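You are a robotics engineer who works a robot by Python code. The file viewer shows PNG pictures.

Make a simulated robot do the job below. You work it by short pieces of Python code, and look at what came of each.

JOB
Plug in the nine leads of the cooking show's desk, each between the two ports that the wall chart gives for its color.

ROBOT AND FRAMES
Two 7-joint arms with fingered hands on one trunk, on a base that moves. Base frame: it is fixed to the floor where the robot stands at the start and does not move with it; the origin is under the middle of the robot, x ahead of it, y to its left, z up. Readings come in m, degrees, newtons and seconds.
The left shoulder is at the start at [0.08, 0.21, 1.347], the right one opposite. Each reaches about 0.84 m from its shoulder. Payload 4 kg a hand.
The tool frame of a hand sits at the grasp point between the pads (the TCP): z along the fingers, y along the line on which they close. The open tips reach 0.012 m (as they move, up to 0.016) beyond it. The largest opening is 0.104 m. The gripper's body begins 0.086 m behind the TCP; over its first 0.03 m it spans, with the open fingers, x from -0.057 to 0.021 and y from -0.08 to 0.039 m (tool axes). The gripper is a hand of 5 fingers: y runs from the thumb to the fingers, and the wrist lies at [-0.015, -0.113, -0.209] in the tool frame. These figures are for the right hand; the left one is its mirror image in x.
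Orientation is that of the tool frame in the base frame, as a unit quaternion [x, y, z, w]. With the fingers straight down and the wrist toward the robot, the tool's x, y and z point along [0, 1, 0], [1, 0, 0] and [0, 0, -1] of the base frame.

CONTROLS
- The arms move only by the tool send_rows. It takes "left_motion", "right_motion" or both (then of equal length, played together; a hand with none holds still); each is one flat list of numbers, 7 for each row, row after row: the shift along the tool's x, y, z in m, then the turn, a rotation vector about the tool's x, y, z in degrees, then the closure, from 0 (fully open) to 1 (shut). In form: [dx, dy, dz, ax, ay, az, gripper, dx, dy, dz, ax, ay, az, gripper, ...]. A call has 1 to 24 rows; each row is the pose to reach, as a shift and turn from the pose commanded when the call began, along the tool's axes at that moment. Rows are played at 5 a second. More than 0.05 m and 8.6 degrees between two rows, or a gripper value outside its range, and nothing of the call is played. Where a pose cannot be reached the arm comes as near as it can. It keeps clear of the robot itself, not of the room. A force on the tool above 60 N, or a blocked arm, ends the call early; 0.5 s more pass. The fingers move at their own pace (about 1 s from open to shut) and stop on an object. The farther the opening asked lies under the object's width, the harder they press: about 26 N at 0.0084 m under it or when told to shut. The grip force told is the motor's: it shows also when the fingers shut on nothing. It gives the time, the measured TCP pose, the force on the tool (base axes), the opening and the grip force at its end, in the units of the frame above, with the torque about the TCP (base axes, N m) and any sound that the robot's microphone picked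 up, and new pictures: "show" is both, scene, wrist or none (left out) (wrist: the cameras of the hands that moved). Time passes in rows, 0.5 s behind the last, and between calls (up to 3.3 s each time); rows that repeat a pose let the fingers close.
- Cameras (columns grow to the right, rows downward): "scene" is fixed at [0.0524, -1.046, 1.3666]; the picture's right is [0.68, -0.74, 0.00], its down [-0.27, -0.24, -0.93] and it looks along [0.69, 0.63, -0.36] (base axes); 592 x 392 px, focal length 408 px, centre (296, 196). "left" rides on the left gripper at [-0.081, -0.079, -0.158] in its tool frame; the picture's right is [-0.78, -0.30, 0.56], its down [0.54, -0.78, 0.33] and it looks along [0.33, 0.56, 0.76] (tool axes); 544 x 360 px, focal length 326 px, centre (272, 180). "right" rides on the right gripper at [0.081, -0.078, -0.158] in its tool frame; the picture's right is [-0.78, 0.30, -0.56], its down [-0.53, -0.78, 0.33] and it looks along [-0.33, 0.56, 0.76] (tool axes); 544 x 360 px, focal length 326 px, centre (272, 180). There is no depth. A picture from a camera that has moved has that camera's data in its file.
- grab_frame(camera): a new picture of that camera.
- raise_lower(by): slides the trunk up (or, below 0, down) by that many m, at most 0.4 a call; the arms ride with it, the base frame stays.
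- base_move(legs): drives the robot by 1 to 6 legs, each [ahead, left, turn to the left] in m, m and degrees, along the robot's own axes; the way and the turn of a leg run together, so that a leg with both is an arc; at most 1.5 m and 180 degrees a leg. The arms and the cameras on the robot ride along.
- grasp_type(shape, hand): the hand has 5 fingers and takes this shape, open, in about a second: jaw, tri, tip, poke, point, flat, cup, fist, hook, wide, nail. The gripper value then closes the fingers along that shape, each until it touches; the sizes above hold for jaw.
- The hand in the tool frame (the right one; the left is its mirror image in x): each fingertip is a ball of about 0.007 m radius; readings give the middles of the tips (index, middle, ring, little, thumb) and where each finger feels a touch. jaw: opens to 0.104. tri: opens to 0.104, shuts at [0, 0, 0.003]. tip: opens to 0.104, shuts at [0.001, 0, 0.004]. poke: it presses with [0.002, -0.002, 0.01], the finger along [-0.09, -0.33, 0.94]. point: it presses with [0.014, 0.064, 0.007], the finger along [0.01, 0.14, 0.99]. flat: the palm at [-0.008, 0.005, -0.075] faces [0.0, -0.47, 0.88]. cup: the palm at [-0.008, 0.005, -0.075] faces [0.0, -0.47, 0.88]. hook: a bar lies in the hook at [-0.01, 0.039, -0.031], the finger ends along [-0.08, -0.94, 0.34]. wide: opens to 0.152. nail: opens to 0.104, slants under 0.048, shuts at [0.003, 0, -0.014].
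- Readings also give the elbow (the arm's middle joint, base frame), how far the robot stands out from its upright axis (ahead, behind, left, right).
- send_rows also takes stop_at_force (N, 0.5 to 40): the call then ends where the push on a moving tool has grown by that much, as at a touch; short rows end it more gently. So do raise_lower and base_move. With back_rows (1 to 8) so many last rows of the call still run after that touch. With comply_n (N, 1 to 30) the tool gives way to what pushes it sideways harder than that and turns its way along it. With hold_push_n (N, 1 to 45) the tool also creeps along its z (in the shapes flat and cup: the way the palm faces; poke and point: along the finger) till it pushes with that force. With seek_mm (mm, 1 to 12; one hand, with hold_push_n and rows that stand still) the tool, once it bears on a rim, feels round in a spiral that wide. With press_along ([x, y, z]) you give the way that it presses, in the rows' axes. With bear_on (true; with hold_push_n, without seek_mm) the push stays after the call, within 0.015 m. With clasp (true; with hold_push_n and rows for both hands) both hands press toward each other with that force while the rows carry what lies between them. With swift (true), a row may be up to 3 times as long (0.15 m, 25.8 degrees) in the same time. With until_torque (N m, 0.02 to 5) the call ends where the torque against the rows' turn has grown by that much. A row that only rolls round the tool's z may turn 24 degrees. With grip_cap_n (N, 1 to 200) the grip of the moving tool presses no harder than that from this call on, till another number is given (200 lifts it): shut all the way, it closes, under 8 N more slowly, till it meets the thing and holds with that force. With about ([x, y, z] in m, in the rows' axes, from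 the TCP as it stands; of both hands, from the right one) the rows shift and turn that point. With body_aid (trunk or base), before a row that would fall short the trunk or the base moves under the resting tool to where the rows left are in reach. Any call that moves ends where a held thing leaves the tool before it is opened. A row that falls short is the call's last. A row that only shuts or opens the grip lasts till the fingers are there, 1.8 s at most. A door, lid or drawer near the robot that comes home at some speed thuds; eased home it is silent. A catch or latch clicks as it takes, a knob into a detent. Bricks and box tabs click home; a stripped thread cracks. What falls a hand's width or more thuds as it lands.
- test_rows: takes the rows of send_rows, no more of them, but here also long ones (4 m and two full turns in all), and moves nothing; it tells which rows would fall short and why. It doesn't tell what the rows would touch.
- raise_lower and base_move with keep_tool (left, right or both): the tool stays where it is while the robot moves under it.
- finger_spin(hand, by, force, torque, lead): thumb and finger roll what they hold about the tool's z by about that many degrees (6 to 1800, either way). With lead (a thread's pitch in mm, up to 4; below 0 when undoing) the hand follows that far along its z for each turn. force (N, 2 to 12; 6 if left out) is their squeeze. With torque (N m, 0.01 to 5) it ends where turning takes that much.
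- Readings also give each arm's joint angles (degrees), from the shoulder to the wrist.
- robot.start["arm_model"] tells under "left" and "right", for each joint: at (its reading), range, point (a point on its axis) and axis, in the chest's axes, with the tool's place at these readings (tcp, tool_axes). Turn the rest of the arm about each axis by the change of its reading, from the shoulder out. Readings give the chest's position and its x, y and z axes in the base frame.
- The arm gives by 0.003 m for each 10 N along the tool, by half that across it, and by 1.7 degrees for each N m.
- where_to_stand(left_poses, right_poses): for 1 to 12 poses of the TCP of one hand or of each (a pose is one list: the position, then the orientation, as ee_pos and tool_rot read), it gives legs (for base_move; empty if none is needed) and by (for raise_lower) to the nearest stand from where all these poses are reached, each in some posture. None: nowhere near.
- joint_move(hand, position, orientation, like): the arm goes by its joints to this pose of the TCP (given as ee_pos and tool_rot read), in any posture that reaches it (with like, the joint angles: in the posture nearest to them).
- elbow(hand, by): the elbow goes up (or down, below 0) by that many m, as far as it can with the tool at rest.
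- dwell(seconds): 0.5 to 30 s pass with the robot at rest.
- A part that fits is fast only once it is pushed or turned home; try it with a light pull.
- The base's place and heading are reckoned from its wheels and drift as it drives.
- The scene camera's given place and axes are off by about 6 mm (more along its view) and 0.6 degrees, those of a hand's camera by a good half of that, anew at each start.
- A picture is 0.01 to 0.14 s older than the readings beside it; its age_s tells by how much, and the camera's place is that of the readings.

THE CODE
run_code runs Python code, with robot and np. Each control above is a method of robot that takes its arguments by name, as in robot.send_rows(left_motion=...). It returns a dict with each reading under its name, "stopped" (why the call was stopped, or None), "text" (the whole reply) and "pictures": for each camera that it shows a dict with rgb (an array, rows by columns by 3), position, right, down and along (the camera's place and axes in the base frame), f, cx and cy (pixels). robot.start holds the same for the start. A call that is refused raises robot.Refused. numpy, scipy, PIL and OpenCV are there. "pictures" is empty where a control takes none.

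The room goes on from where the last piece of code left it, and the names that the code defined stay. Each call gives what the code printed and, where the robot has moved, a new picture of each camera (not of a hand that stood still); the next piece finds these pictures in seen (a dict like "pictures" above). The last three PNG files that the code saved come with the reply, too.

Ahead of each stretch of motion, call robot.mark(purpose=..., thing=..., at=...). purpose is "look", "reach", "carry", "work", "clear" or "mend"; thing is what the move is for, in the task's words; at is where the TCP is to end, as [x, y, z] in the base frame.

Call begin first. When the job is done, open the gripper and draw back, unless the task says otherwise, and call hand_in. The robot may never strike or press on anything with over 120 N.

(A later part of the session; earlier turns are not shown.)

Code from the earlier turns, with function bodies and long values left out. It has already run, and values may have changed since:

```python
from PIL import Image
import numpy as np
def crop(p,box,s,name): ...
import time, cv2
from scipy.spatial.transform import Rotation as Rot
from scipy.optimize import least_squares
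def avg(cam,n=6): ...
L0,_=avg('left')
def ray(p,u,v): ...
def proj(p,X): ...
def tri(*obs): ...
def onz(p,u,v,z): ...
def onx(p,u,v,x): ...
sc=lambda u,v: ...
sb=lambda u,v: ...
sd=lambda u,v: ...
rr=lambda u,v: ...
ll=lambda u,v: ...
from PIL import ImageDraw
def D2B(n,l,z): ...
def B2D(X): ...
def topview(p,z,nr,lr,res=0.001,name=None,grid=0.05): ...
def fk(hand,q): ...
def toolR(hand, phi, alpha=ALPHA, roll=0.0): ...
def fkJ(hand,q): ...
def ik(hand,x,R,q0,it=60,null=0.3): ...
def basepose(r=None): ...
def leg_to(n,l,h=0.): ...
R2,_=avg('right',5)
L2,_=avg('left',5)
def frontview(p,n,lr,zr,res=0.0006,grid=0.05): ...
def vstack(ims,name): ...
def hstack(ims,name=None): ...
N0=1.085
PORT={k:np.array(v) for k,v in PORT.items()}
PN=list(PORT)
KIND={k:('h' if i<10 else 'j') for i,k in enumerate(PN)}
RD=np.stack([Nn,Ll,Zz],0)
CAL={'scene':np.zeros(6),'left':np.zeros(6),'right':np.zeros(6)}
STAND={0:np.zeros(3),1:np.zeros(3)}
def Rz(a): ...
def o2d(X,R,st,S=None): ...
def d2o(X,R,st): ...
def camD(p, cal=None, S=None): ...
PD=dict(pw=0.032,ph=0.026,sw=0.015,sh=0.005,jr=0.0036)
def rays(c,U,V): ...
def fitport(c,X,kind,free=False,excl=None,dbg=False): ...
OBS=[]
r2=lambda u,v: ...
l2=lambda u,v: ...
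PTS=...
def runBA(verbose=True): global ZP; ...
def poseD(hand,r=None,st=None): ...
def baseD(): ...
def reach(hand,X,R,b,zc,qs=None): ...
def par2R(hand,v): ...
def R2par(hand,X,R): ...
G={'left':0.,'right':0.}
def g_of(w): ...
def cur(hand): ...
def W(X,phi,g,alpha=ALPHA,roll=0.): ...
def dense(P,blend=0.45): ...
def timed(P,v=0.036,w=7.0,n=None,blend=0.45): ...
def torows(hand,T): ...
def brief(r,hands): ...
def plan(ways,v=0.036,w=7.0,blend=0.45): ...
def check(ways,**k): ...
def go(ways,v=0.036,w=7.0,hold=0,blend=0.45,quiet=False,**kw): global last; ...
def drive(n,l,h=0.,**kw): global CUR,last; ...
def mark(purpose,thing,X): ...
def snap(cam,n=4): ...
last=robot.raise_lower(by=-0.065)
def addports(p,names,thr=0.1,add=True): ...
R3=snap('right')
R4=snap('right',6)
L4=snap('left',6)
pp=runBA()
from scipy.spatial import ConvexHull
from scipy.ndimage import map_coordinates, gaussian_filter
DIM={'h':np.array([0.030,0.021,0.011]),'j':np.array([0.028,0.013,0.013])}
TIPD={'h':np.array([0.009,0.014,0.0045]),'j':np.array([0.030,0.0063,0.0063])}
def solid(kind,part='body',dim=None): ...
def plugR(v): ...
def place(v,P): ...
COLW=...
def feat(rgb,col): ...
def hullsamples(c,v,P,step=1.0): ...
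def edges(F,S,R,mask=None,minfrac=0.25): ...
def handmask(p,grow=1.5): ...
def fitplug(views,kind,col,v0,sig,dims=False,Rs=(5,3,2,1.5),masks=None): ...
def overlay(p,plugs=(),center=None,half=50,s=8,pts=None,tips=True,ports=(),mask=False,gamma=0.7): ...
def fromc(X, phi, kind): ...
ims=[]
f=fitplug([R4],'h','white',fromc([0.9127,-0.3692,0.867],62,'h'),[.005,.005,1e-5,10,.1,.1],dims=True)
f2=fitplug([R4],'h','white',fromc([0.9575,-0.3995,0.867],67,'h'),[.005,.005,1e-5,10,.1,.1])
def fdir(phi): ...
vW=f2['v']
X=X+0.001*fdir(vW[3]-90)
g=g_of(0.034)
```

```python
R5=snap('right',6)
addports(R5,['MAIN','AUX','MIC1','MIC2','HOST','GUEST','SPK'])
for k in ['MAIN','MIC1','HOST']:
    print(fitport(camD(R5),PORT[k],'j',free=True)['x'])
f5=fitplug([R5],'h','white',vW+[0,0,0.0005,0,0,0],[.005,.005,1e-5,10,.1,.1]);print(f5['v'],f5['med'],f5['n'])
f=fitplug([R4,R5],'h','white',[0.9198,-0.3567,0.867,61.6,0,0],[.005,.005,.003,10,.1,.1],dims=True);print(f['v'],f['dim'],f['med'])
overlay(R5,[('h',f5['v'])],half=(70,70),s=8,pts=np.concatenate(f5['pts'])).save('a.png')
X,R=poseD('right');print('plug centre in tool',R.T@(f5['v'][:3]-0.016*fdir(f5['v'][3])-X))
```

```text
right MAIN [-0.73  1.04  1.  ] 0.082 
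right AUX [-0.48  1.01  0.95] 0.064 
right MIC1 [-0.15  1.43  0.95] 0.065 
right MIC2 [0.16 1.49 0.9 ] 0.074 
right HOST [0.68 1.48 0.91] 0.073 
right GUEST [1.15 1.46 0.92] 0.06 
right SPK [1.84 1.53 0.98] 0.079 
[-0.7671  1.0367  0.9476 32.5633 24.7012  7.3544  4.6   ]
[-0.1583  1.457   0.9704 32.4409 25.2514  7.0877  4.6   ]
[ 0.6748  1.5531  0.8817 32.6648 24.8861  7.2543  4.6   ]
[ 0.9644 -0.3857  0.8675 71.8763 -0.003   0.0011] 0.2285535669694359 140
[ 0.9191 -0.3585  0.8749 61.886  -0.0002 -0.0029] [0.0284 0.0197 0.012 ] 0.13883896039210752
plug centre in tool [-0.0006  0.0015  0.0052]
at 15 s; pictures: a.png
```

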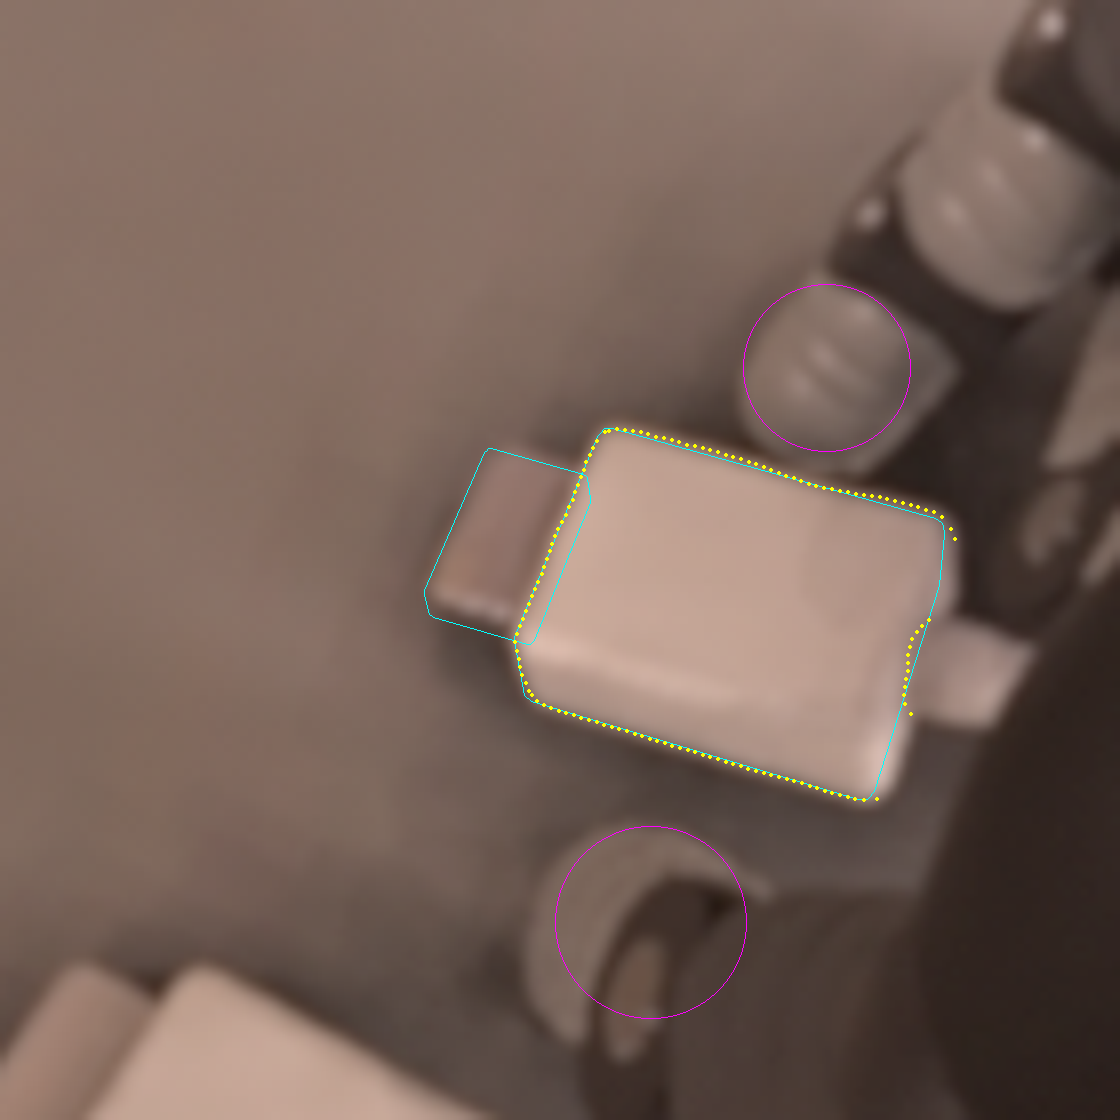

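```python
for k in CAL: CAL[k]=np.append(CAL[k][:6],0.)
def camD(p,cal=None,S=None):
    if 'R_' not in p:
        R=np.stack([p['right'],p['down'],p['along']],1); U,_,Vt=np.linalg.svd(R);p['R_']=U@Vt
    R=p['R_'];d=(cal or CAL)[p['cam']]
    X=np.array(p['position'])+R@d[:3]; R=R@Rot.from_rotvec(d[3:6]).as_matrix()
    X,R=o2d(X,R,0 if p['cam']=='scene' else p['st'],S)
    return dict(position=X,right=R[:,0],down=R[:,1],along=R[:,2],f=p['f']*(1+d[6]),cx=p['cx'],cy=p['cy'],rgb=p['rgb'])
TOOLOBS=[]  # (picture, point in the tool frame, pixel, sigma)
from scipy.sparse import lil_matrix
def runBA(verbose=True,fsig=0.015):
    global ZP
    sts=sorted(STAND);pn=list(PTS)
    X0=[tri(*[(camD(p),u,v) for p,u,v in PTS[k][1]])[0] for k in pn]
    x0=np.concatenate([CAL['scene'],CAL['left'],CAL['right']]+[STAND[s] for s in sts]+[PORT[k] for k in PN]+X0+[[PORT['VIEW'][2],0.868,0.868]])
    imgs={}
    for p,k,uv in OBS: imgs.setdefault(id(p),[p,[],[],[]]);e=imgs[id(p)];e[1].append(PN.index(k));e[2].append(uv);e[3].append(0.12)
    for j,k in enumerate(pn):
        for p,u,v in PTS[k][1]: imgs.setdefault(id(p),[p,[],[],[]]);e=imgs[id(p)];e[1].append(len(PN)+j);e[2].append([u,v]);e[3].append(0.7)
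    IM=list(imgs.values()); nI=len(IM)
    x0=np.concatenate([x0,np.zeros(6*nI)])
    def unpack(x):
        cal={'scene':x[:7],'left':x[7:14],'right':x[14:21]};i=21
        S={s:x[i+3*j:i+3*j+3] for j,s in enumerate(sts)};i+=3*len(sts)
        Xs=x[i:i+3*(len(PN)+len(pn))].reshape(-1,3);i+=Xs.size
        return cal,S,Xs,x[i:i+3],x[i+3:].reshape(-1,6)
    def res(x,split=False):
        cal,S,Xs,zz,nz=unpack(x);r=[];ri=[]
        for (p,ix,uv,sg),e in zip(IM,nz):
            cc=dict(cal)
            if p['cam']!='scene': cc[p['cam']]=cal[p['cam']]+np.append(e,0)
            d=proj(camD(p,cc,S),Xs[ix])-np.array(uv);ri.append(d);r.append((d/np.array(sg)[:,None]).ravel())
        for p,t,uv,sg in TOOLOBS:
            X,R=o2d(*p['tool'],p['st'],S);r.append((proj(camD(p,cal,S),X+R@t)-uv)/sg)
        r.append((nz/np.array([3e-4]*3+[0.0015]*3)).ravel())
        r.append(cal['scene']/np.array([.005,.005,.012,.008,.008,.008,fsig]))
        for h in['left','right']: r.append(cal[h]/np.array([.003,.003,.006,.005,.005,.005,fsig]))
        for a,b in zip(sts[:-1],sts[1:]): r.append((S[b]-S[a])/np.array([.006,.006,.008]))
        r.append(S[0]/np.array([.05,.05,.03]))
        P=Xs[:len(PN)];r.append((P[:,0]-N0)/0.0001);r.append([(P[PN.index('VIEW'),1]+0.02)/1e-4])
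        r.append((np.delete(P[:,2],3)-zz[0])/0.0001)
        for j,k in enumerate(pn):
            c=PTS[k][0]
            if c: r.append([(Xs[len(PN)+j,2]-zz[1 if c=='j' else 2])/0.001])
        return ri if split else np.concatenate(r)
    s=least_squares(res,x0,loss='soft_l1',f_scale=2,x_scale=1e-3,max_nfev=20)
    cal,S,Xs,zz,nz=unpack(s.x)
    for k in cal:CAL[k]=cal[k].copy()
    for k in S:STAND[k]=S[k].copy()
    for j,k in enumerate(PN):PORT[k]=Xs[j].copy()
    ZP=zz[0]
    sd_=np.sqrt(np.diag(np.linalg.inv(s.jac.T@s.jac)));cs,Ss,Xsd,zs,_=unpack(sd_)
    if verbose:
        print('cost',s.cost)
        for k in cal:print(k,np.round(cal[k][:3]*1e3,1),np.round(np.degrees(cal[k][3:6]),2),round(cal[k][6],4),'sd',np.round(cs[k][:3]*1e3,1),np.round(np.degrees(cs[k][3:6]),2),round(cs[k][6],4))
        for k in sts[-3:]:print('stand',k,np.round(S[k][:2]*1e3,1),round(np.degrees(S[k][2]),2),'sd',np.round(Ss[k][:2]*1e3,1))
        print('z port,jack,hdmi',zz,zs)
        print({k:float(np.round(PORT[k][1],4)) for k in PN},PORT['MON'][2])
        print('rms',[(e[0]['cam'][0],round(float(np.sqrt((d**2).mean())),2)) for e,d in zip(IM,res(s.x,True))])
    return {k:Xs[len(PN)+j] for j,k in enumerate(pn)}
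pp=runBA(fsig=1e-5);pp=runBA()
f5=fitplug([R5],'h','white',f5['v'],[.005,.005,1e-5,10,.1,.1],dims=True);print(f5['v'],f5['dim'],f5['med'],f5['n'])
f=fitplug([R4,R5],'h','white',[0.9198,-0.3567,0.867,61.6,0,0],[.005,.005,.003,10,.1,.1],dims=True);print(f['v'],f['dim'],f['med'])
f=fitplug([R2,R3,R4,R5],'h','yellow',[ 1.0528,-0.2621,0.8681,4.4731,0,0],[.005,.005,.003,10,.1,.1],dims=True);print(f['v'],f['dim'],f['med'])
X,R=poseD('right');print('plug centre in tool',R.T@(f5['v'][:3]-0.016*fdir(f5['v'][3])-X))
```

```text
cost 28.079983587068323
scene [ 1.5 -1.   6.2] [-0.42  0.16 -0.01] 0.0 sd [3.2 2.6 3.9] [0.1  0.17 0.13] 0.0
left [-0.1 -0.1  1.2] [-0.06 -0.04  0.16] -0.0 sd [1.7 1.9 2.4] [0.15 0.11 0.14] 0.0
right [ -0.4   2.1 -12.7] [ 0.3  -0.02 -0.09] 0.0 sd [1.2 1.7 2.4] [0.13 0.09 0.12] 0.0
stand 0 [-11.7 -21.3] 0.98 sd [2.7 2.7]
stand 1 [ -5.4 -15.5] 0.73 sd [2.5 2.1]
stand 2 [ -4.8 -15.9] 0.7 sd [2.3 1.6]
z port,jack,hdmi [0.885  0.8667 0.8674] [0.0013 0.0017 0.0016]
{'CART': 0.2937, 'STOVE': 0.2425, 'SINK': 0.1925, 'MON': 0.1929, 'IN1': 0.1237, 'IN2': 0.076, 'IN3': 0.028, 'VIEW': -0.02, 'OUT': -0.0679, 'VIDEO': -0.139, 'SOUND': -0.1952, 'MAIN': -0.2655, 'AUX': -0.3136, 'MIC1': -0.3616, 'MIC2': -0.4098, 'HOST': -0.4769, 'GUEST': -0.5292, 'SPK': -0.6084} 0.9647220174986142
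rms [('s', 0.21), ('r', 0.26), ('r', 0.16), ('l', 0.12), ('r', 0.03), ('l', 0.02), ('r', 0.04), ('l', 0.04), ('r', 0.06), ('l', 0.19)]
cost 27.411408101803374
scene [ 2.4 -0.4  2.2] [-0.39  0.14 -0.03] 0.0042 sd [3.3 2.6 7. ] [0.1  0.17 0.14] 0.006
left [-0.2 -0.1  2.4] [-0.06 -0.06  0.15] -0.0031 sd [1.8 2.  2.7] [0.16 0.11 0.15] 0.0055
right [ -0.7   2.  -13.1] [ 0.3   0.01 -0.09] 0.0007 sd [1.3 1.7 2.6] [0.14 0.11 0.13] 0.0038
stand 0 [-12. -21.] 0.96 sd [2.8 2.7]
stand 1 [ -5.4 -15.4] 0.72 sd [2.5 2.2]
stand 2 [ -4.9 -16.2] 0.69 sd [2.4 1.7]
z port,jack,hdmi [0.885  0.8665 0.8673] [0.0014 0.0018 0.0017]
{'CART': 0.2936, 'STOVE': 0.2426, 'SINK': 0.1926, 'MON': 0.193, 'IN1': 0.1238, 'IN2': 0.076, 'IN3': 0.0281, 'VIEW': -0.02, 'OUT': -0.0679, 'VIDEO': -0.139, 'SOUND': -0.1952, 'MAIN': -0.2655, 'AUX': -0.3136, 'MIC1': -0.3617, 'MIC2': -0.4099, 'HOST': -0.4771, 'GUEST': -0.5295, 'SPK': -0.6089} 0.9646985377839247
rms [('s', 0.21), ('r', 0.27), ('r', 0.16), ('l', 0.12), ('r', 0.03), ('l', 0.02), ('r', 0.04), ('l', 0.04), ('r', 0.06), ('l', 0.18)]
[ 0.963  -0.3864  0.8675 71.8248 -0.0113 -0.0001] [0.0302 0.0207 0.0119] 0.09381527064728126 152
[ 0.9176 -0.359   0.875  61.8081 -0.001  -0.0038] [0.0285 0.0197 0.0119] 0.18182829397027447
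[ 1.0523 -0.2627  0.8683  4.2878 -0.0068 -0.0045] [0.028  0.0202 0.0112] 0.1917629134769956
plug centre in tool [-0.0005  0.0014  0.0053]
at 15 s; pictures: none, as the robot has not moved
```

```python
def rel(hand,d=(0,0,0),g=None,n=1,rv=(0,0,0),hold=0,quiet=False,**kw):
    # straight shift d (desk axes) from the commanded pose
    global last
    X,R=poseD(hand);g=G[hand] if g is None else g
    dt=R.T@np.array(d,float);rt=R.T@np.array(rv,float)
    rows=[]
    for k in list(range(1,n+1))+[n]*hold: rows+=[*(dt*k/n),*(rt*k/n),g]
    last=robot.send_rows(**{hand+'_motion':[float(a) for a in rows]},**kw);G[hand]=g
    if not quiet: brief(last,[hand])
    return last
def brief(r,hands):
    for h in hands:
        print(h,np.round(R2par(h,*poseD(h,r)),4),'F',np.round(RD@r[h+'_wrist_force'],1),'M',np.round(RD@r[h+'_moment'],2),'open',r[h+'_opening'],'grip',r[h+'_grip_force'],'q',np.round(r[h+'_joint angles']))
    ex={k:v for k,v in r.items() if k not in robot.start and k!='pictures' and 'joints allow' not in k and not k.startswith('stopped')}
    print('  t',r['t'],(r['stopped'] or '')[:200],ex or '')
mark('reach',"the white lead's plug",cur('right'))
rel('right',g=1.0,hold=1)
print(last['right_fingertips'])
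R6=snap('right',6)
f6=fitplug([R6],'h','white',f5['v'],[.005,.005,.001,10,3,3]);print(f6['v'],f6['med'],f6['n'])
overlay(R6,[('h',f6['v'])],half=(60,60),s=8,pts=np.concatenate(f6['pts'])).save('a.png')
X,R=poseD('right');print('plug centre in tool',R.T@(f6['v'][:3]-0.016*fdir(f6['v'][3])-X))
```

```text
right [ 0.9559 -0.4037  0.8721 71.8292 35.2643 -0.0261] F [ 0.3 -0.9 -0.4] M [0. 0. 0.] open 0.0192 grip 11.6 q [ 48.  24.   1.  69.  46. -75. -24.]
  t 16.2  {'left_mean force': [0.05, 0.1, 0.05], 'right_mean force': [-0.17, 0.08, -0.09], 'right_touch': [[-0.0001, 0.0114, 0.0036], None, None, None, [0.0001, -0.0094, 0.0015]]}
[[0.0001, 0.0149, 0.0033], [-0.0076, -0.0038, -0.0504], [-0.0253, -0.0074, -0.059], [-0.0356, -0.0082, -0.0652], [0.0001, -0.0145, 0.0019]]
[ 0.9568 -0.386   0.8721 72.9878 -3.707  -1.7019] 0.12197082067386009 81
plug centre in tool [ 0.0009 -0.0043  0.0006]
at 16 s; pictures: scene, right, a.png
```

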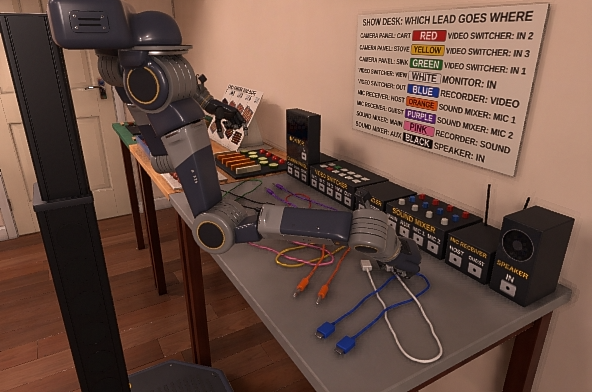

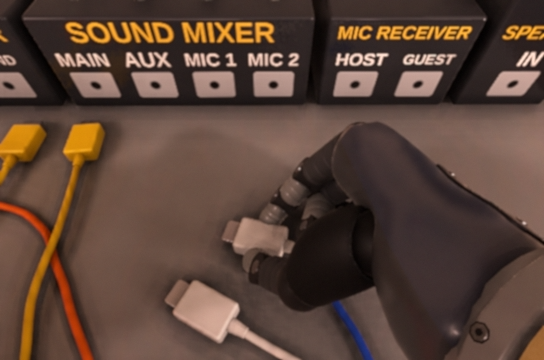

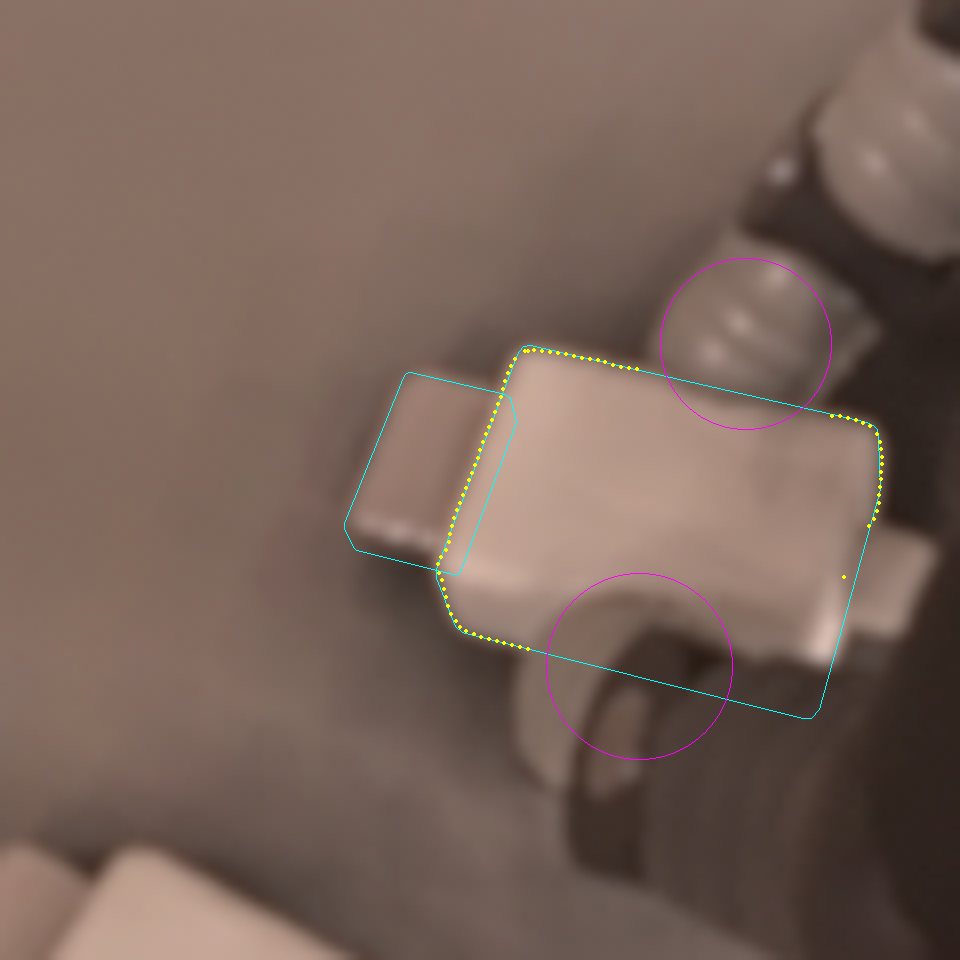

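```python
DIM['h']=np.array([0.030,0.021,0.0115])
GO={'h':0.016,'j':0.016}
def fitplug(views,kind,col,v0,sig,Rs=(5,3,2,1.5),masks=None,go_=None,cams=None,extra=None):
    # priors act at the grip point, go_ behind the body's front
    o=GO[kind] if go_ is None else go_
    v0=np.array(v0,float);sig=np.array(sig,float);g0=v0.copy();g0[:3]=place(v0,np.array([-o,0,0]))
    def tov(x):
        g=g0+x[:6]*sig;g[:3]=place(g,np.array([o,0,0]));return g
    cs=cams or [camF(p) for p in views];Fs=[feat(p['rgb'],col) for p in views];Ms=masks or [handmask(p) for p in views]
    x=np.zeros(6+len(views));P=solid(kind)
    for R in Rs:
        E=[]
        for c,F,M in zip(cs,Fs,Ms):
            S=hullsamples(c,tov(x),P);pt,ok=edges(F,S,R,M)
            mid=P[S[:,0].astype(int)]*(1-S[:,2:3])+P[S[:,1].astype(int)]*S[:,2:3]
            ok&=~((mid[:,0]<-DIM[kind][0]+0.0015)&(abs(mid[:,1])<0.0055)&(kind=='h'))
            E.append((c,S[ok],pt[ok]))
        def res(x):
            v=tov(x);Q=place(v,P);r=[x*0.5]
            for j,(c,S,pt) in enumerate(E):
                Y=Q[S[:,0].astype(int)]*(1-S[:,2:3])+Q[S[:,1].astype(int)]*S[:,2:3]
                r.append(((proj(c,Y)-pt)*S[:,3:5]).sum(1)+0.5*x[6+j])
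            if extra: r.append(extra(v))
            return np.concatenate(r)
        fs=max(R/4,0.4);nx=len(x);ne=sum(len(e[1]) for e in E)
        def rob(x):
            r=res(x);e=r[nx:nx+ne];r[nx:nx+ne]=0.6*np.sign(e)*fs*np.sqrt(np.log1p((e/fs)**2));return r
        s=least_squares(rob,x);x=s.x
    r=res(x)[nx:nx+ne];sd=np.sqrt(np.diag(np.linalg.inv(s.jac.T@s.jac)))[:6]*0.5*sig
    return dict(v=tov(x),bias=x[6:]*0.5,med=round(float(np.median(abs(r))),2) if len(r) else None,n=len(r),pts=[e[2] for e in E],sd=sd)
def camF(p):
    c=camD(p)
    if 'fix' in p:
        t,Q=p['fix'];c=dict(c,position=c['position']+t,right=Q@c['right'],down=Q@c['down'],along=Q@c['along'])
    return c
def toolF(p):
    X,R=o2d(*p['tool'],p['st'])
    if 'fix' in p:
        t,Q=p['fix'];o=camD(p)['position'];X=Q@(X-o)+o+t;R=Q@R
    return X,R
def pnp(p,names,st=0.001,sr=0.002,thr=0.11,excl=None,add=False):
    p.pop('fix',None);c=camD(p);obs=[]
    for k in names:
        f=fitport(c,PORT[k],KIND[k],excl=excl)
        if f and f['rms']<thr and f['k'][1]>25: obs.append((k,f['uv'],np.round(f['x'][:2],1).tolist(),round(float(f['rms']),2)))
        else: print('  drop',k,f and round(f['rms'],2))
    st=np.array(st)*np.ones(3)
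    def res(x):
        p['fix']=(x[:3]*st,Rot.from_rotvec(x[3:]*sr).as_matrix());cc=camF(p)
        return np.concatenate([x]+[(proj(cc,PORT[k])-uv)/0.12 for k,uv,_,_ in obs])
    s=least_squares(res,np.zeros(6),loss='soft_l1');r=res(s.x)
    if add:
        for k,uv,_,_ in obs: OBS.append((p,k,uv))
    print('pnp',[(k,a,b) for k,_,a,b in obs],'fix',np.round(s.x[:3]*st*1e3,1),np.round(np.degrees(s.x[3:]*sr),2),'res',np.round(abs(r[6:]).max()*0.12,2) if obs else None)
def toHand(p,v):
    X,R=toolF(p);return R.T@(v[:3]-X),R.T@plugR(v)
def fromHand(X,R,H):
    a=Rot.from_matrix(R@H[1]).as_euler('ZYX',degrees=True);return np.array([*(X+R@H[0]),a[0],-a[1],a[2]])
import types
_ov=overlay
def overlay(p,*a,**k):
    q=p
    if 'fix' in p:
        c=camF(p);X,R=toolF(p);q=dict(p);q.pop('fix')
        c0=camD(p);t,Q=p['fix'];s=STAND[p['st']];M=RD.T@Rz(s[2]).T
        q['position']=np.array(p['position'])+M@t;q['R_']=M@Q@M.T@p['R_']
        if 'tool' in p:q['tool']=d2o(X,R,p['st'])
    return _ov(q,*a,**k)
for p in (R5,R6): pnp(p,['MAIN','AUX','MIC1','MIC2','HOST','GUEST','SPK'])
ZC={'h':0.8675,'j':0.868}
for p in (R5,R6):
    f6=fitplug([p],'h','white',np.r_[f5['v'][:2],ZC['h'],72,0,0],[.005,.005,.0002,10,1,1]);print(f6['v'],f6['med'],f6['n'],f6['bias'],f6['sd'])
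    H=toHand(p,f6['v']);print('grip point in tool',H[0]+H[1]@[-0.016,0,0])
HOLD={'right':H}
def aim(hand,H,front,yaw=0.,pitch=0.,roll=0.):
    # tool parameters that put the held plug's front at 'front' with these angles
    R=plugR([0,0,0,yaw,pitch,roll])@H[1].T;X=np.array(front)-R@H[0];return np.append(R2par(hand,X,R),G[hand])
pre=aim('right',H,PORT['VIEW']-[0.024,0,0]);print(pre)
c0=cur('right')
ways={'right':[c0+[0,0,0.07,0,0,0,0],W([0.96,-0.15,0.97],25,1),pre+[-0.04,0,0.025,0,0,0,0],pre]}
check(ways)
mark('carry',"the white lead's plug to VIDEO SWITCHER: VIEW",pre)
go(ways,v=0.03,hold=1)
```

```text
pnp [('MAIN', [-0.2, 0.5], 0.08), ('AUX', [-0.1, 0.4], 0.07), ('MIC1', [-0.0, 0.7], 0.07), ('MIC2', [0.1, 0.8], 0.07), ('HOST', [0.3, 0.7], 0.08), ('GUEST', [0.4, 0.7], 0.06), ('SPK', [0.7, 0.7], 0.08)] fix [-0.5  0.  -0.1] [ 0.01  0.02 -0.04] res 0.22
pnp [('MAIN', [-0.3, 0.5], 0.08), ('AUX', [-0.2, 0.4], 0.07), ('MIC1', [-0.1, 0.7], 0.07), ('MIC2', [0.0, 0.9], 0.08), ('HOST', [0.2, 0.8], 0.08), ('GUEST', [0.4, 0.7], 0.06), ('SPK', [0.7, 0.7], 0.08)] fix [-0.5  0.1 -0.1] [ 0.01  0.02 -0.04] res 0.24
[ 0.9625 -0.3864  0.8674 71.6864 -0.4567 -0.0991] 0.09 148 [-0.0179] [0.0001 0.0001 0.0002 0.5291 0.88   0.9686]
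grip point in tool [-0.0005  0.0014  0.0052]
[ 0.9624 -0.3861  0.8675 67.1048  0.0594 -0.1131] 0.42 56 [-0.4126] [0.0002 0.0002 0.0002 0.9223 0.9668 0.9934]
grip point in tool [-0.0002 -0.      0.0054]
[ 1.0421 -0.0203  0.8895  4.6852 35.2174  0.1163  1.    ]
16 rows: every row is in reach
right fingertips at the last pose, as now bent (base frame): [[1.001, -0.323, 0.885], [0.968, -0.296, 0.925], [0.951, -0.289, 0.921], [0.939, -0.285, 0.92], [1.007, -0.294, 0.886]]
right [ 1.0443 -0.0212  0.8883  4.6779 35.1253 -0.044 ] F [ 0.  -0.5 -0.5] M [0.03 0.01 0.02] open 0.0182 grip 11.6 q [-22.  38. -31.  56. -31. -93. 143.]
  t 21.4  {'right_touch': [[0.0012, 0.0132, 0.0025], None, None, None, [0.0027, -0.0078, 0.0017]]}
at 21 s; pictures: scene, right
```

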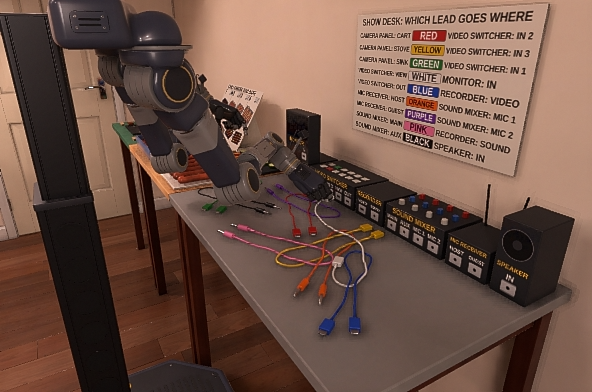

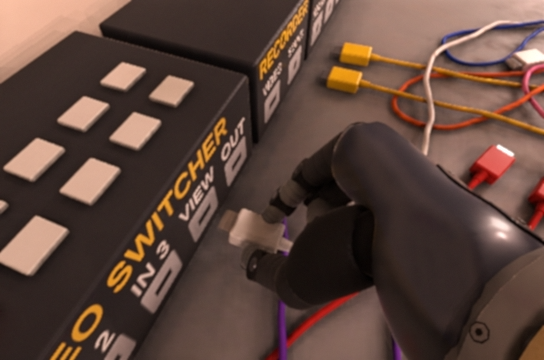

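```python
R7=snap('right',6);L7=snap('left',4);S7=snap('scene',4)
pnp(R7,['IN3','VIEW','OUT','VIDEO','SOUND'],st=0.002)
f6=fitplug([R6],'h','white',[0.9615,-0.3860,0.8675,72,0,0],[.005,.005,.0002,10,1,1],Rs=(3,2,1.5));print(f6['v'],f6['med'],f6['n'],f6['bias'],f6['sd'])
H=toHand(R6,f6['v']);print('grip point in tool',H[0]+H[1]@[-0.016,0,0])
v7=fromHand(*toolF(R7),H);print('pred',v7)
f7=fitplug([R7],'h','white',v7,[.001,.001,.0003,5,5,2],Rs=(3,2,1.5));print(f7['v'],f7['med'],f7['n'],f7['bias'],f7['sd'])
hstack([overlay(R6,[('h',f6['v'])],half=(45,60),s=7,pts=f6['pts'][0]),overlay(R7,[('h',f7['v'])],half=(70,60),s=7,pts=f7['pts'][0],ports=['VIEW','OUT','IN3'])],'a.png')
crop(S7,(190,150,410,350),6,'b.png');crop(L7,(272,0,544,240),4,'c.png')
```

```text
drop IN3 0.24
  drop VIEW 0.2
pnp [('OUT', [8.8, 10.9], 0.11), ('VIDEO', [12.6, 10.6], 0.11), ('SOUND', [15.3, 10.3], 0.11)] fix [-4.5 -1.4 -0.3] [-0.03  0.02  0.07] res 0.04
[ 0.9586 -0.3854  0.8673 73.8768 -0.6401 -0.0301] 0.16 82 [0.1255] [0.0002 0.0001 0.0002 0.6246 0.8886 0.973 ]
grip point in tool [-0.0007 -0.0019  0.005 ]
pred [ 1.0578 -0.0186  0.8833  6.8308 -0.8084 -0.0942]
[ 1.0582 -0.0202  0.8845 -0.0556  3.7482 -0.0291] 0.13 24 [0.2449] [0.0009 0.0003 0.0003 2.3627 4.3918 1.9962]
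at 22 s; pictures: a.png, b.png, c.png
```

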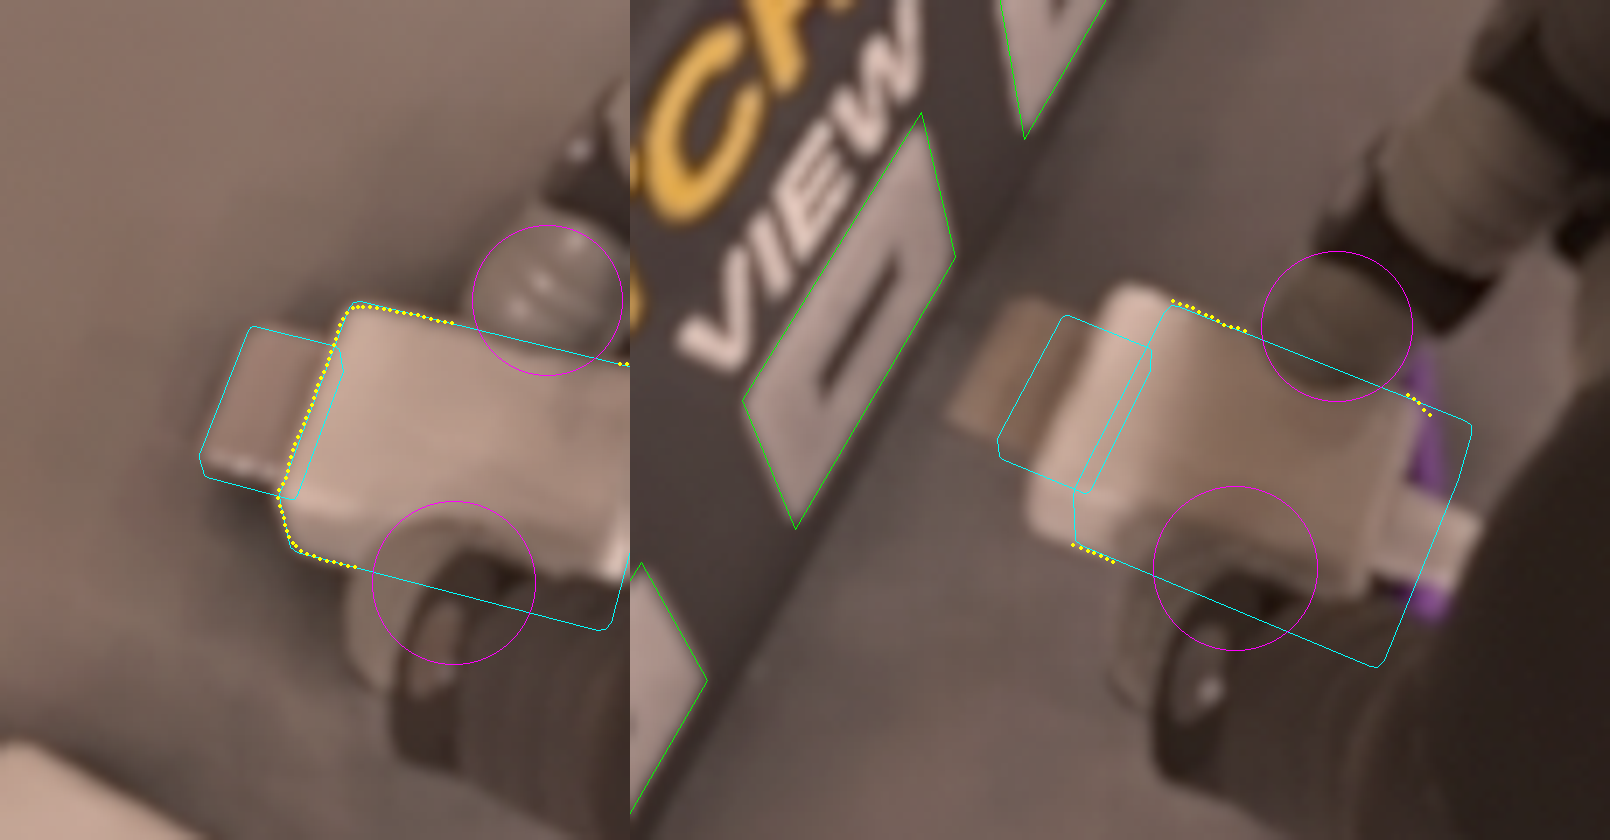

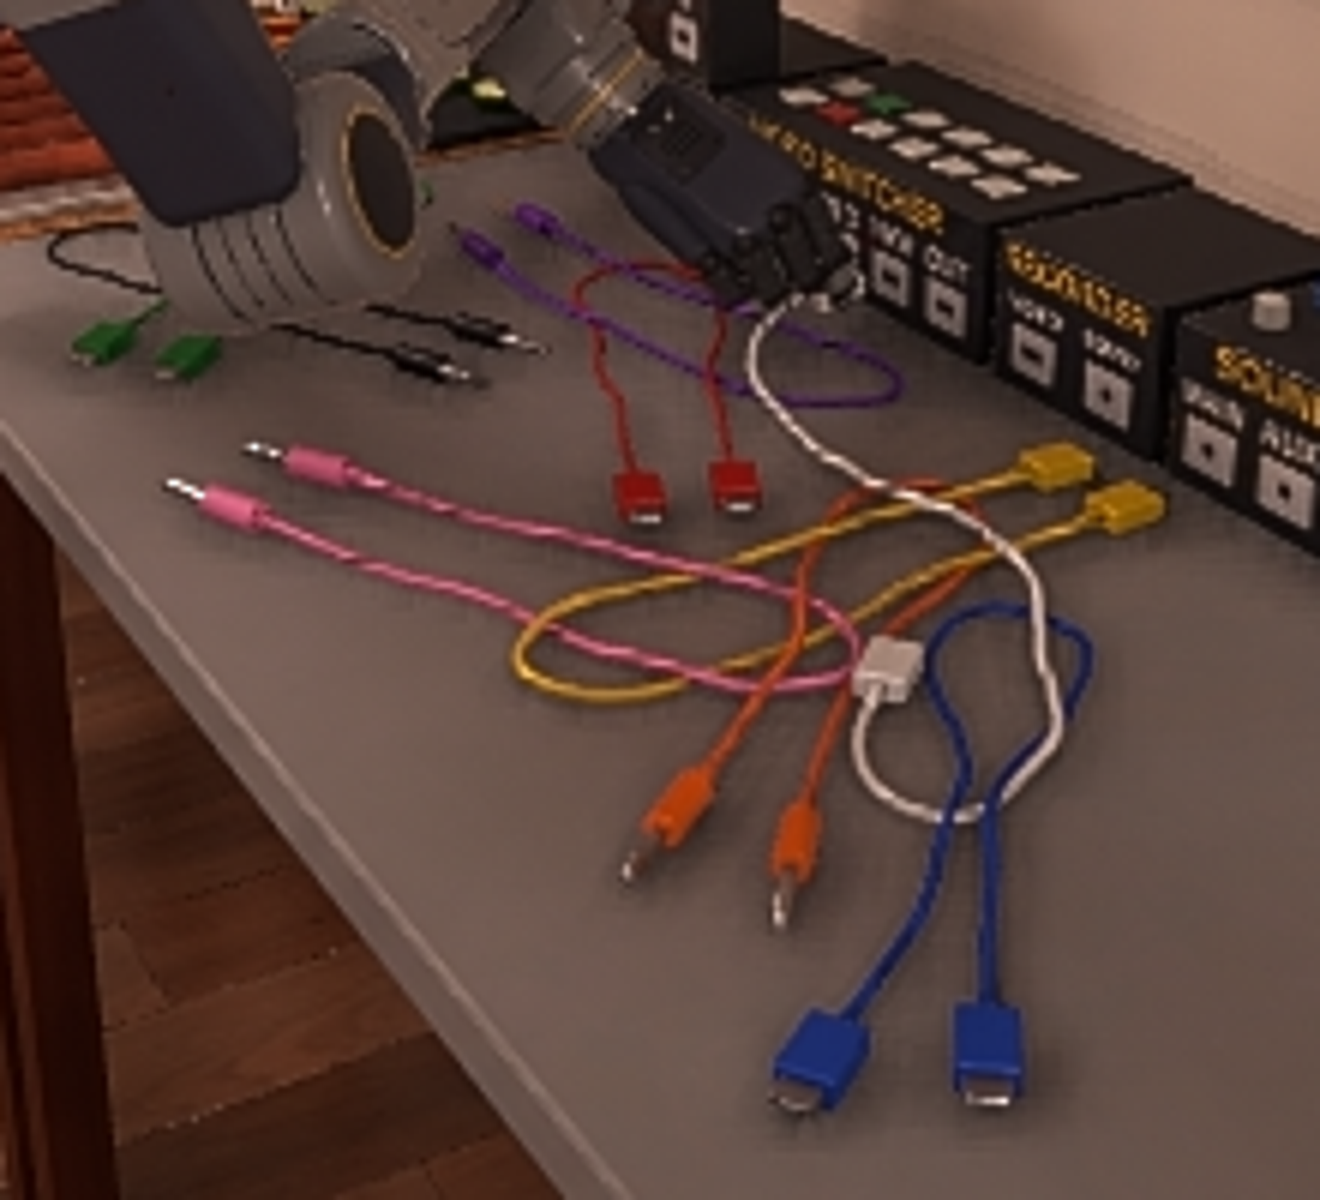

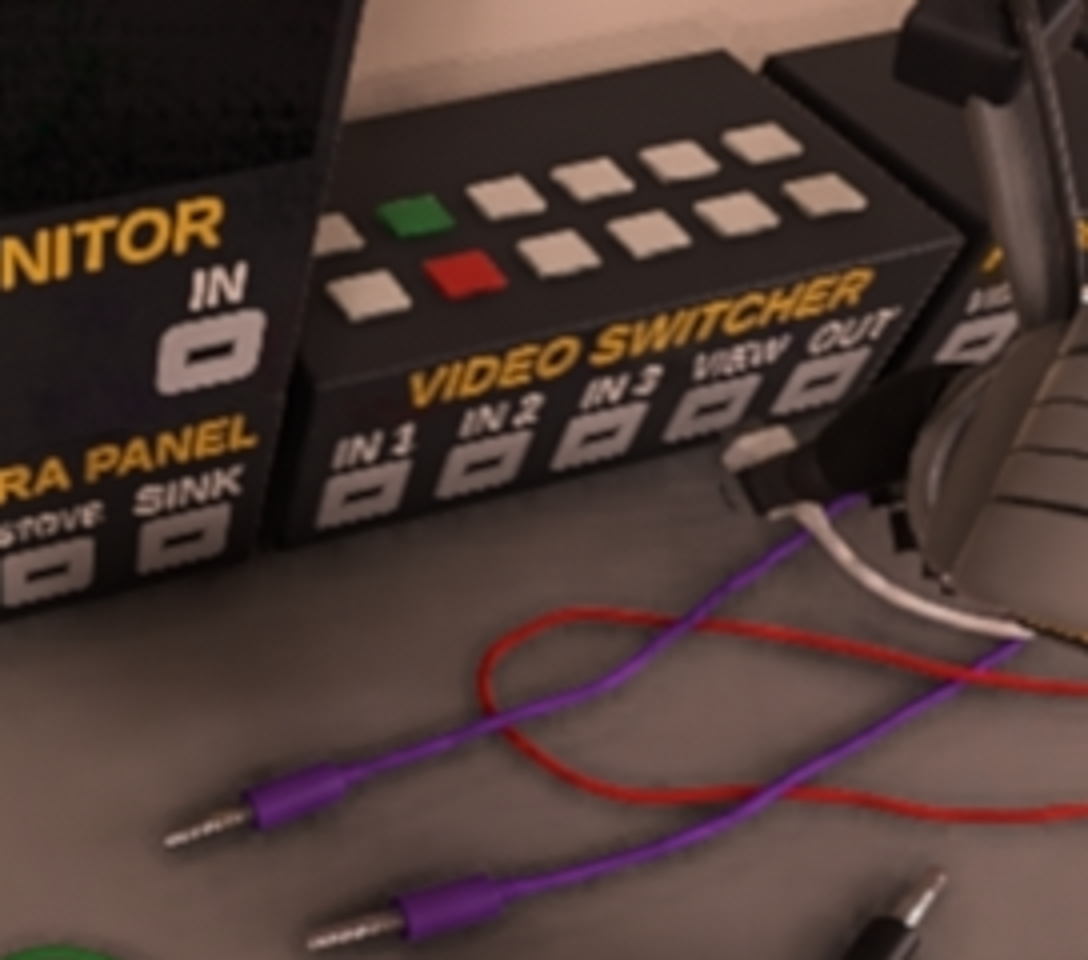

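```python
def pnp(p,names,st=0.001,sr=0.002,thr=0.11,excl=None,add=False,keep=False,iters=2):
    if not keep: p.pop('fix',None)
    st=np.array(st)*np.ones(3)
    for it in range(iters):
        c=camF(p);obs=[];dr=[]
        for k in names:
            f=fitport(c,PORT[k],KIND[k],excl=excl)
            if f and f['rms']<thr and f['k'][1]>20: obs.append((k,f['uv'],np.round(f['x'][:2],1).tolist(),round(float(f['rms']),2)))
            else: dr.append((k,f and round(float(f['rms']),2)))
        def res(x):
            p['fix']=(x[:3]*st,Rot.from_rotvec(x[3:]*sr).as_matrix());cc=camF(p)
            return np.concatenate([x]+[(proj(cc,PORT[k])-uv)/0.12 for k,uv,_,_ in obs])
        s=least_squares(res,np.zeros(6),loss='soft_l1');r=res(s.x)
    if add:
        for k,uv,_,_ in obs: OBS.append((p,k,uv))
    print('pnp',p['cam'],[(k,b) for k,_,a,b in obs],'dropped',dr,'fix',np.round(s.x[:3]*st*1e3,1),np.round(np.degrees(s.x[3:]*sr),2),'res',np.round(abs(r[6:]).max()*0.12,2) if obs else None)
pnp(R7,['IN3','VIEW','OUT','VIDEO','SOUND'],st=0.003,keep=True,thr=0.14,add=True)
pp=runBA(fsig=0.003)
pnp(R7,['IN3','VIEW','OUT','VIDEO','SOUND'],thr=0.14);pnp(L7,['MON','STOVE','SINK','IN1','IN2','IN3','OUT'])
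for p in (R5,R6): pnp(p,['MAIN','AUX','MIC1','MIC2','HOST','GUEST','SPK'])
print(R6['tips'][[0,4]],R7['tips'][[0,4]])
```

```text
pnp right [('IN3', 0.12), ('VIEW', 0.12), ('OUT', 0.11), ('VIDEO', 0.13), ('SOUND', 0.12)] dropped [] fix [-5.  -1.5  0.3] [0.05 0.01 0.15] res 0.09
cost 31.10903245788456
scene [ 3.2 -0.9  4.7] [-0.4   0.29  0.02] 0.0011 sd [3.1 2.6 4.4] [0.09 0.16 0.13] 0.0026
left [-0.6 -3.4  3.3] [ 0.04 -0.02  0.3 ] -0.0006 sd [1.6 1.3 1.9] [0.15 0.11 0.12] 0.0027
right [  1.1  -0.1 -11.8] [0.23 0.04 0.03] 0.001 sd [0.9 0.8 1.7] [0.11 0.09 0.1 ] 0.0023
stand 0 [-16.4 -22.5] 1.12 sd [1.4 2.6]
stand 1 [ -9.8 -16. ] 0.89 sd [0.9 2.2]
stand 2 [ -8.9 -16.6] 0.9 sd [0.8 1.6]
z port,jack,hdmi [0.8848 0.8663 0.867 ] [0.0012 0.0015 0.0015]
{'CART': 0.294, 'STOVE': 0.2429, 'SINK': 0.1928, 'MON': 0.193, 'IN1': 0.1238, 'IN2': 0.076, 'IN3': 0.028, 'VIEW': -0.02, 'OUT': -0.068, 'VIDEO': -0.1392, 'SOUND': -0.1953, 'MAIN': -0.2658, 'AUX': -0.314, 'MIC1': -0.3622, 'MIC2': -0.4105, 'HOST': -0.4777, 'GUEST': -0.53, 'SPK': -0.6093} 0.9646333821724495
rms [('s', 0.21), ('r', 0.26), ('r', 0.16), ('l', 0.13), ('r', 0.04), ('l', 0.02), ('r', 0.04), ('l', 0.04), ('r', 0.06), ('r', 0.02), ('l', 0.17)]
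pnp right [('IN3', 0.12), ('VIEW', 0.12), ('OUT', 0.11), ('VIDEO', 0.13), ('SOUND', 0.12)] dropped [] fix [-0.2 -0.   0.1] [-0.02  0.01  0.06] res 0.03
pnp left [('MON', 0.08), ('IN2', 0.1), ('IN3', 0.1), ('OUT', 0.08)] dropped [('STOVE', 0.12), ('SINK', 0.14), ('IN1', 0.11)] fix [0.1 0.1 0.5] [ 0.   -0.02  0.01] res 0.12
pnp right [('MAIN', 0.08), ('AUX', 0.07), ('MIC1', 0.07), ('MIC2', 0.08), ('HOST', 0.08), ('GUEST', 0.06), ('SPK', 0.09)] dropped [] fix [-0.5  0.   0. ] [ 0.02  0.02 -0.07] res 0.25
pnp right [('MAIN', 0.08), ('AUX', 0.07), ('MIC1', 0.07), ('MIC2', 0.08), ('HOST', 0.08), ('GUEST', 0.07), ('SPK', 0.08)] dropped [] fix [-0.5  0.1  0. ] [ 0.02  0.02 -0.06] res 0.29
[[ 0.0001  0.0149  0.0033]
 [ 0.0001 -0.0145  0.0019]] [[ 0.0007  0.0139  0.0035]
 [ 0.0031 -0.0129  0.0016]]
at 22 s; pictures: none, as the robot has not moved
```

```python
def handmask(p,grow=1.5,src=None):
    m=np.zeros(p['rgb'].shape[:2],np.uint8);src=src or p
    if 'tool' not in src: return m>0
    c=camF(p);X,R=toolF(src);sx=1 if src['cam']=='right' else -1
    ti,th=src['tips'][0],src['tips'][4]
    ch=[[(th+[0,-.0012,.001],.0072),(th+[0,-.009,-.016],.009),(np.array([0,-.042+.45*(th[1]+.018),-.058]),.0125),(np.array([0,-.04,-.09]),.022)],[(ti+[0,.001,.001],.007),(ti+[sx*.001,.008,-.012],.0075),(np.array([sx*.005,.035+.6*(ti[1]-.018),-.035]),.010)]]
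    for q in ch:
        for (a,ra),(b,rb) in zip(q[:-1],q[1:]):
            for t in np.linspace(0,1,10):
                Y=X+R@(a+(b-a)*t);uv=proj(c,Y);rr_=(ra+(rb-ra)*t)*c['f']/((Y-c['position'])@c['along'])+grow
                cv2.circle(m,(int((uv[0]-.5)*16),int((uv[1]-.5)*16)),int(rr_*16),1,-1,shift=4)
    return m>0
f6=fitplug([R6],'h','white',[0.9565,-0.3860,0.8673,73,0,0],[.005,.005,.0002,10,1,1],Rs=(3,2,1.5));print(f6['v'],f6['med'],f6['n'],f6['bias'],f6['sd'])
H=toHand(R6,f6['v']);print('grip point in tool',H[0]+H[1]@[-0.016,0,0])
v7=fromHand(*toolF(R7),H);print('pred',v7)
v7[0]+=0.004;v7[3]=0
f7=fitplug([R7,L7],'h','white',v7,[.003,.002,.002,5,10,5],Rs=(3,2,1.5),masks=[handmask(R7),handmask(L7,0.5,R7)]);print(f7['v'],f7['med'],f7['n'],f7['bias'],f7['sd'])
hstack([overlay(R7,[('h',f7['v'])],half=(50,50),s=8,pts=f7['pts'][0],ports=['VIEW']),overlay(L7,[('h',f7['v'])],half=(25,25),s=16,pts=f7['pts'][1],ports=['VIEW'])],'a.png')
hstack([overlay(S7,[('h',f7['v'])],half=(20,20),s=20,ports=['VIEW']),overlay(L7,[],center=f7['v'][:3],half=(25,25),s=16,gamma=0.5)],'b.png')
```

```text
[ 0.9586 -0.386   0.8671 73.843  -0.5846 -0.0391] 0.18 79 [0.1587] [0.0002 0.0001 0.0002 0.6248 0.8929 0.9739]
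grip point in tool [-0.0017  0.0009  0.0046]
pred [ 1.0574 -0.0185  0.8835  6.8117 -0.7488 -0.0951]
[ 1.0616 -0.0184  0.8888  3.3066  9.9516  2.1321] 0.15 107 [-0.057   0.0933] [0.0003 0.0004 0.0008 0.7875 1.9343 3.427 ]
at 22 s; pictures: a.png, b.png
```

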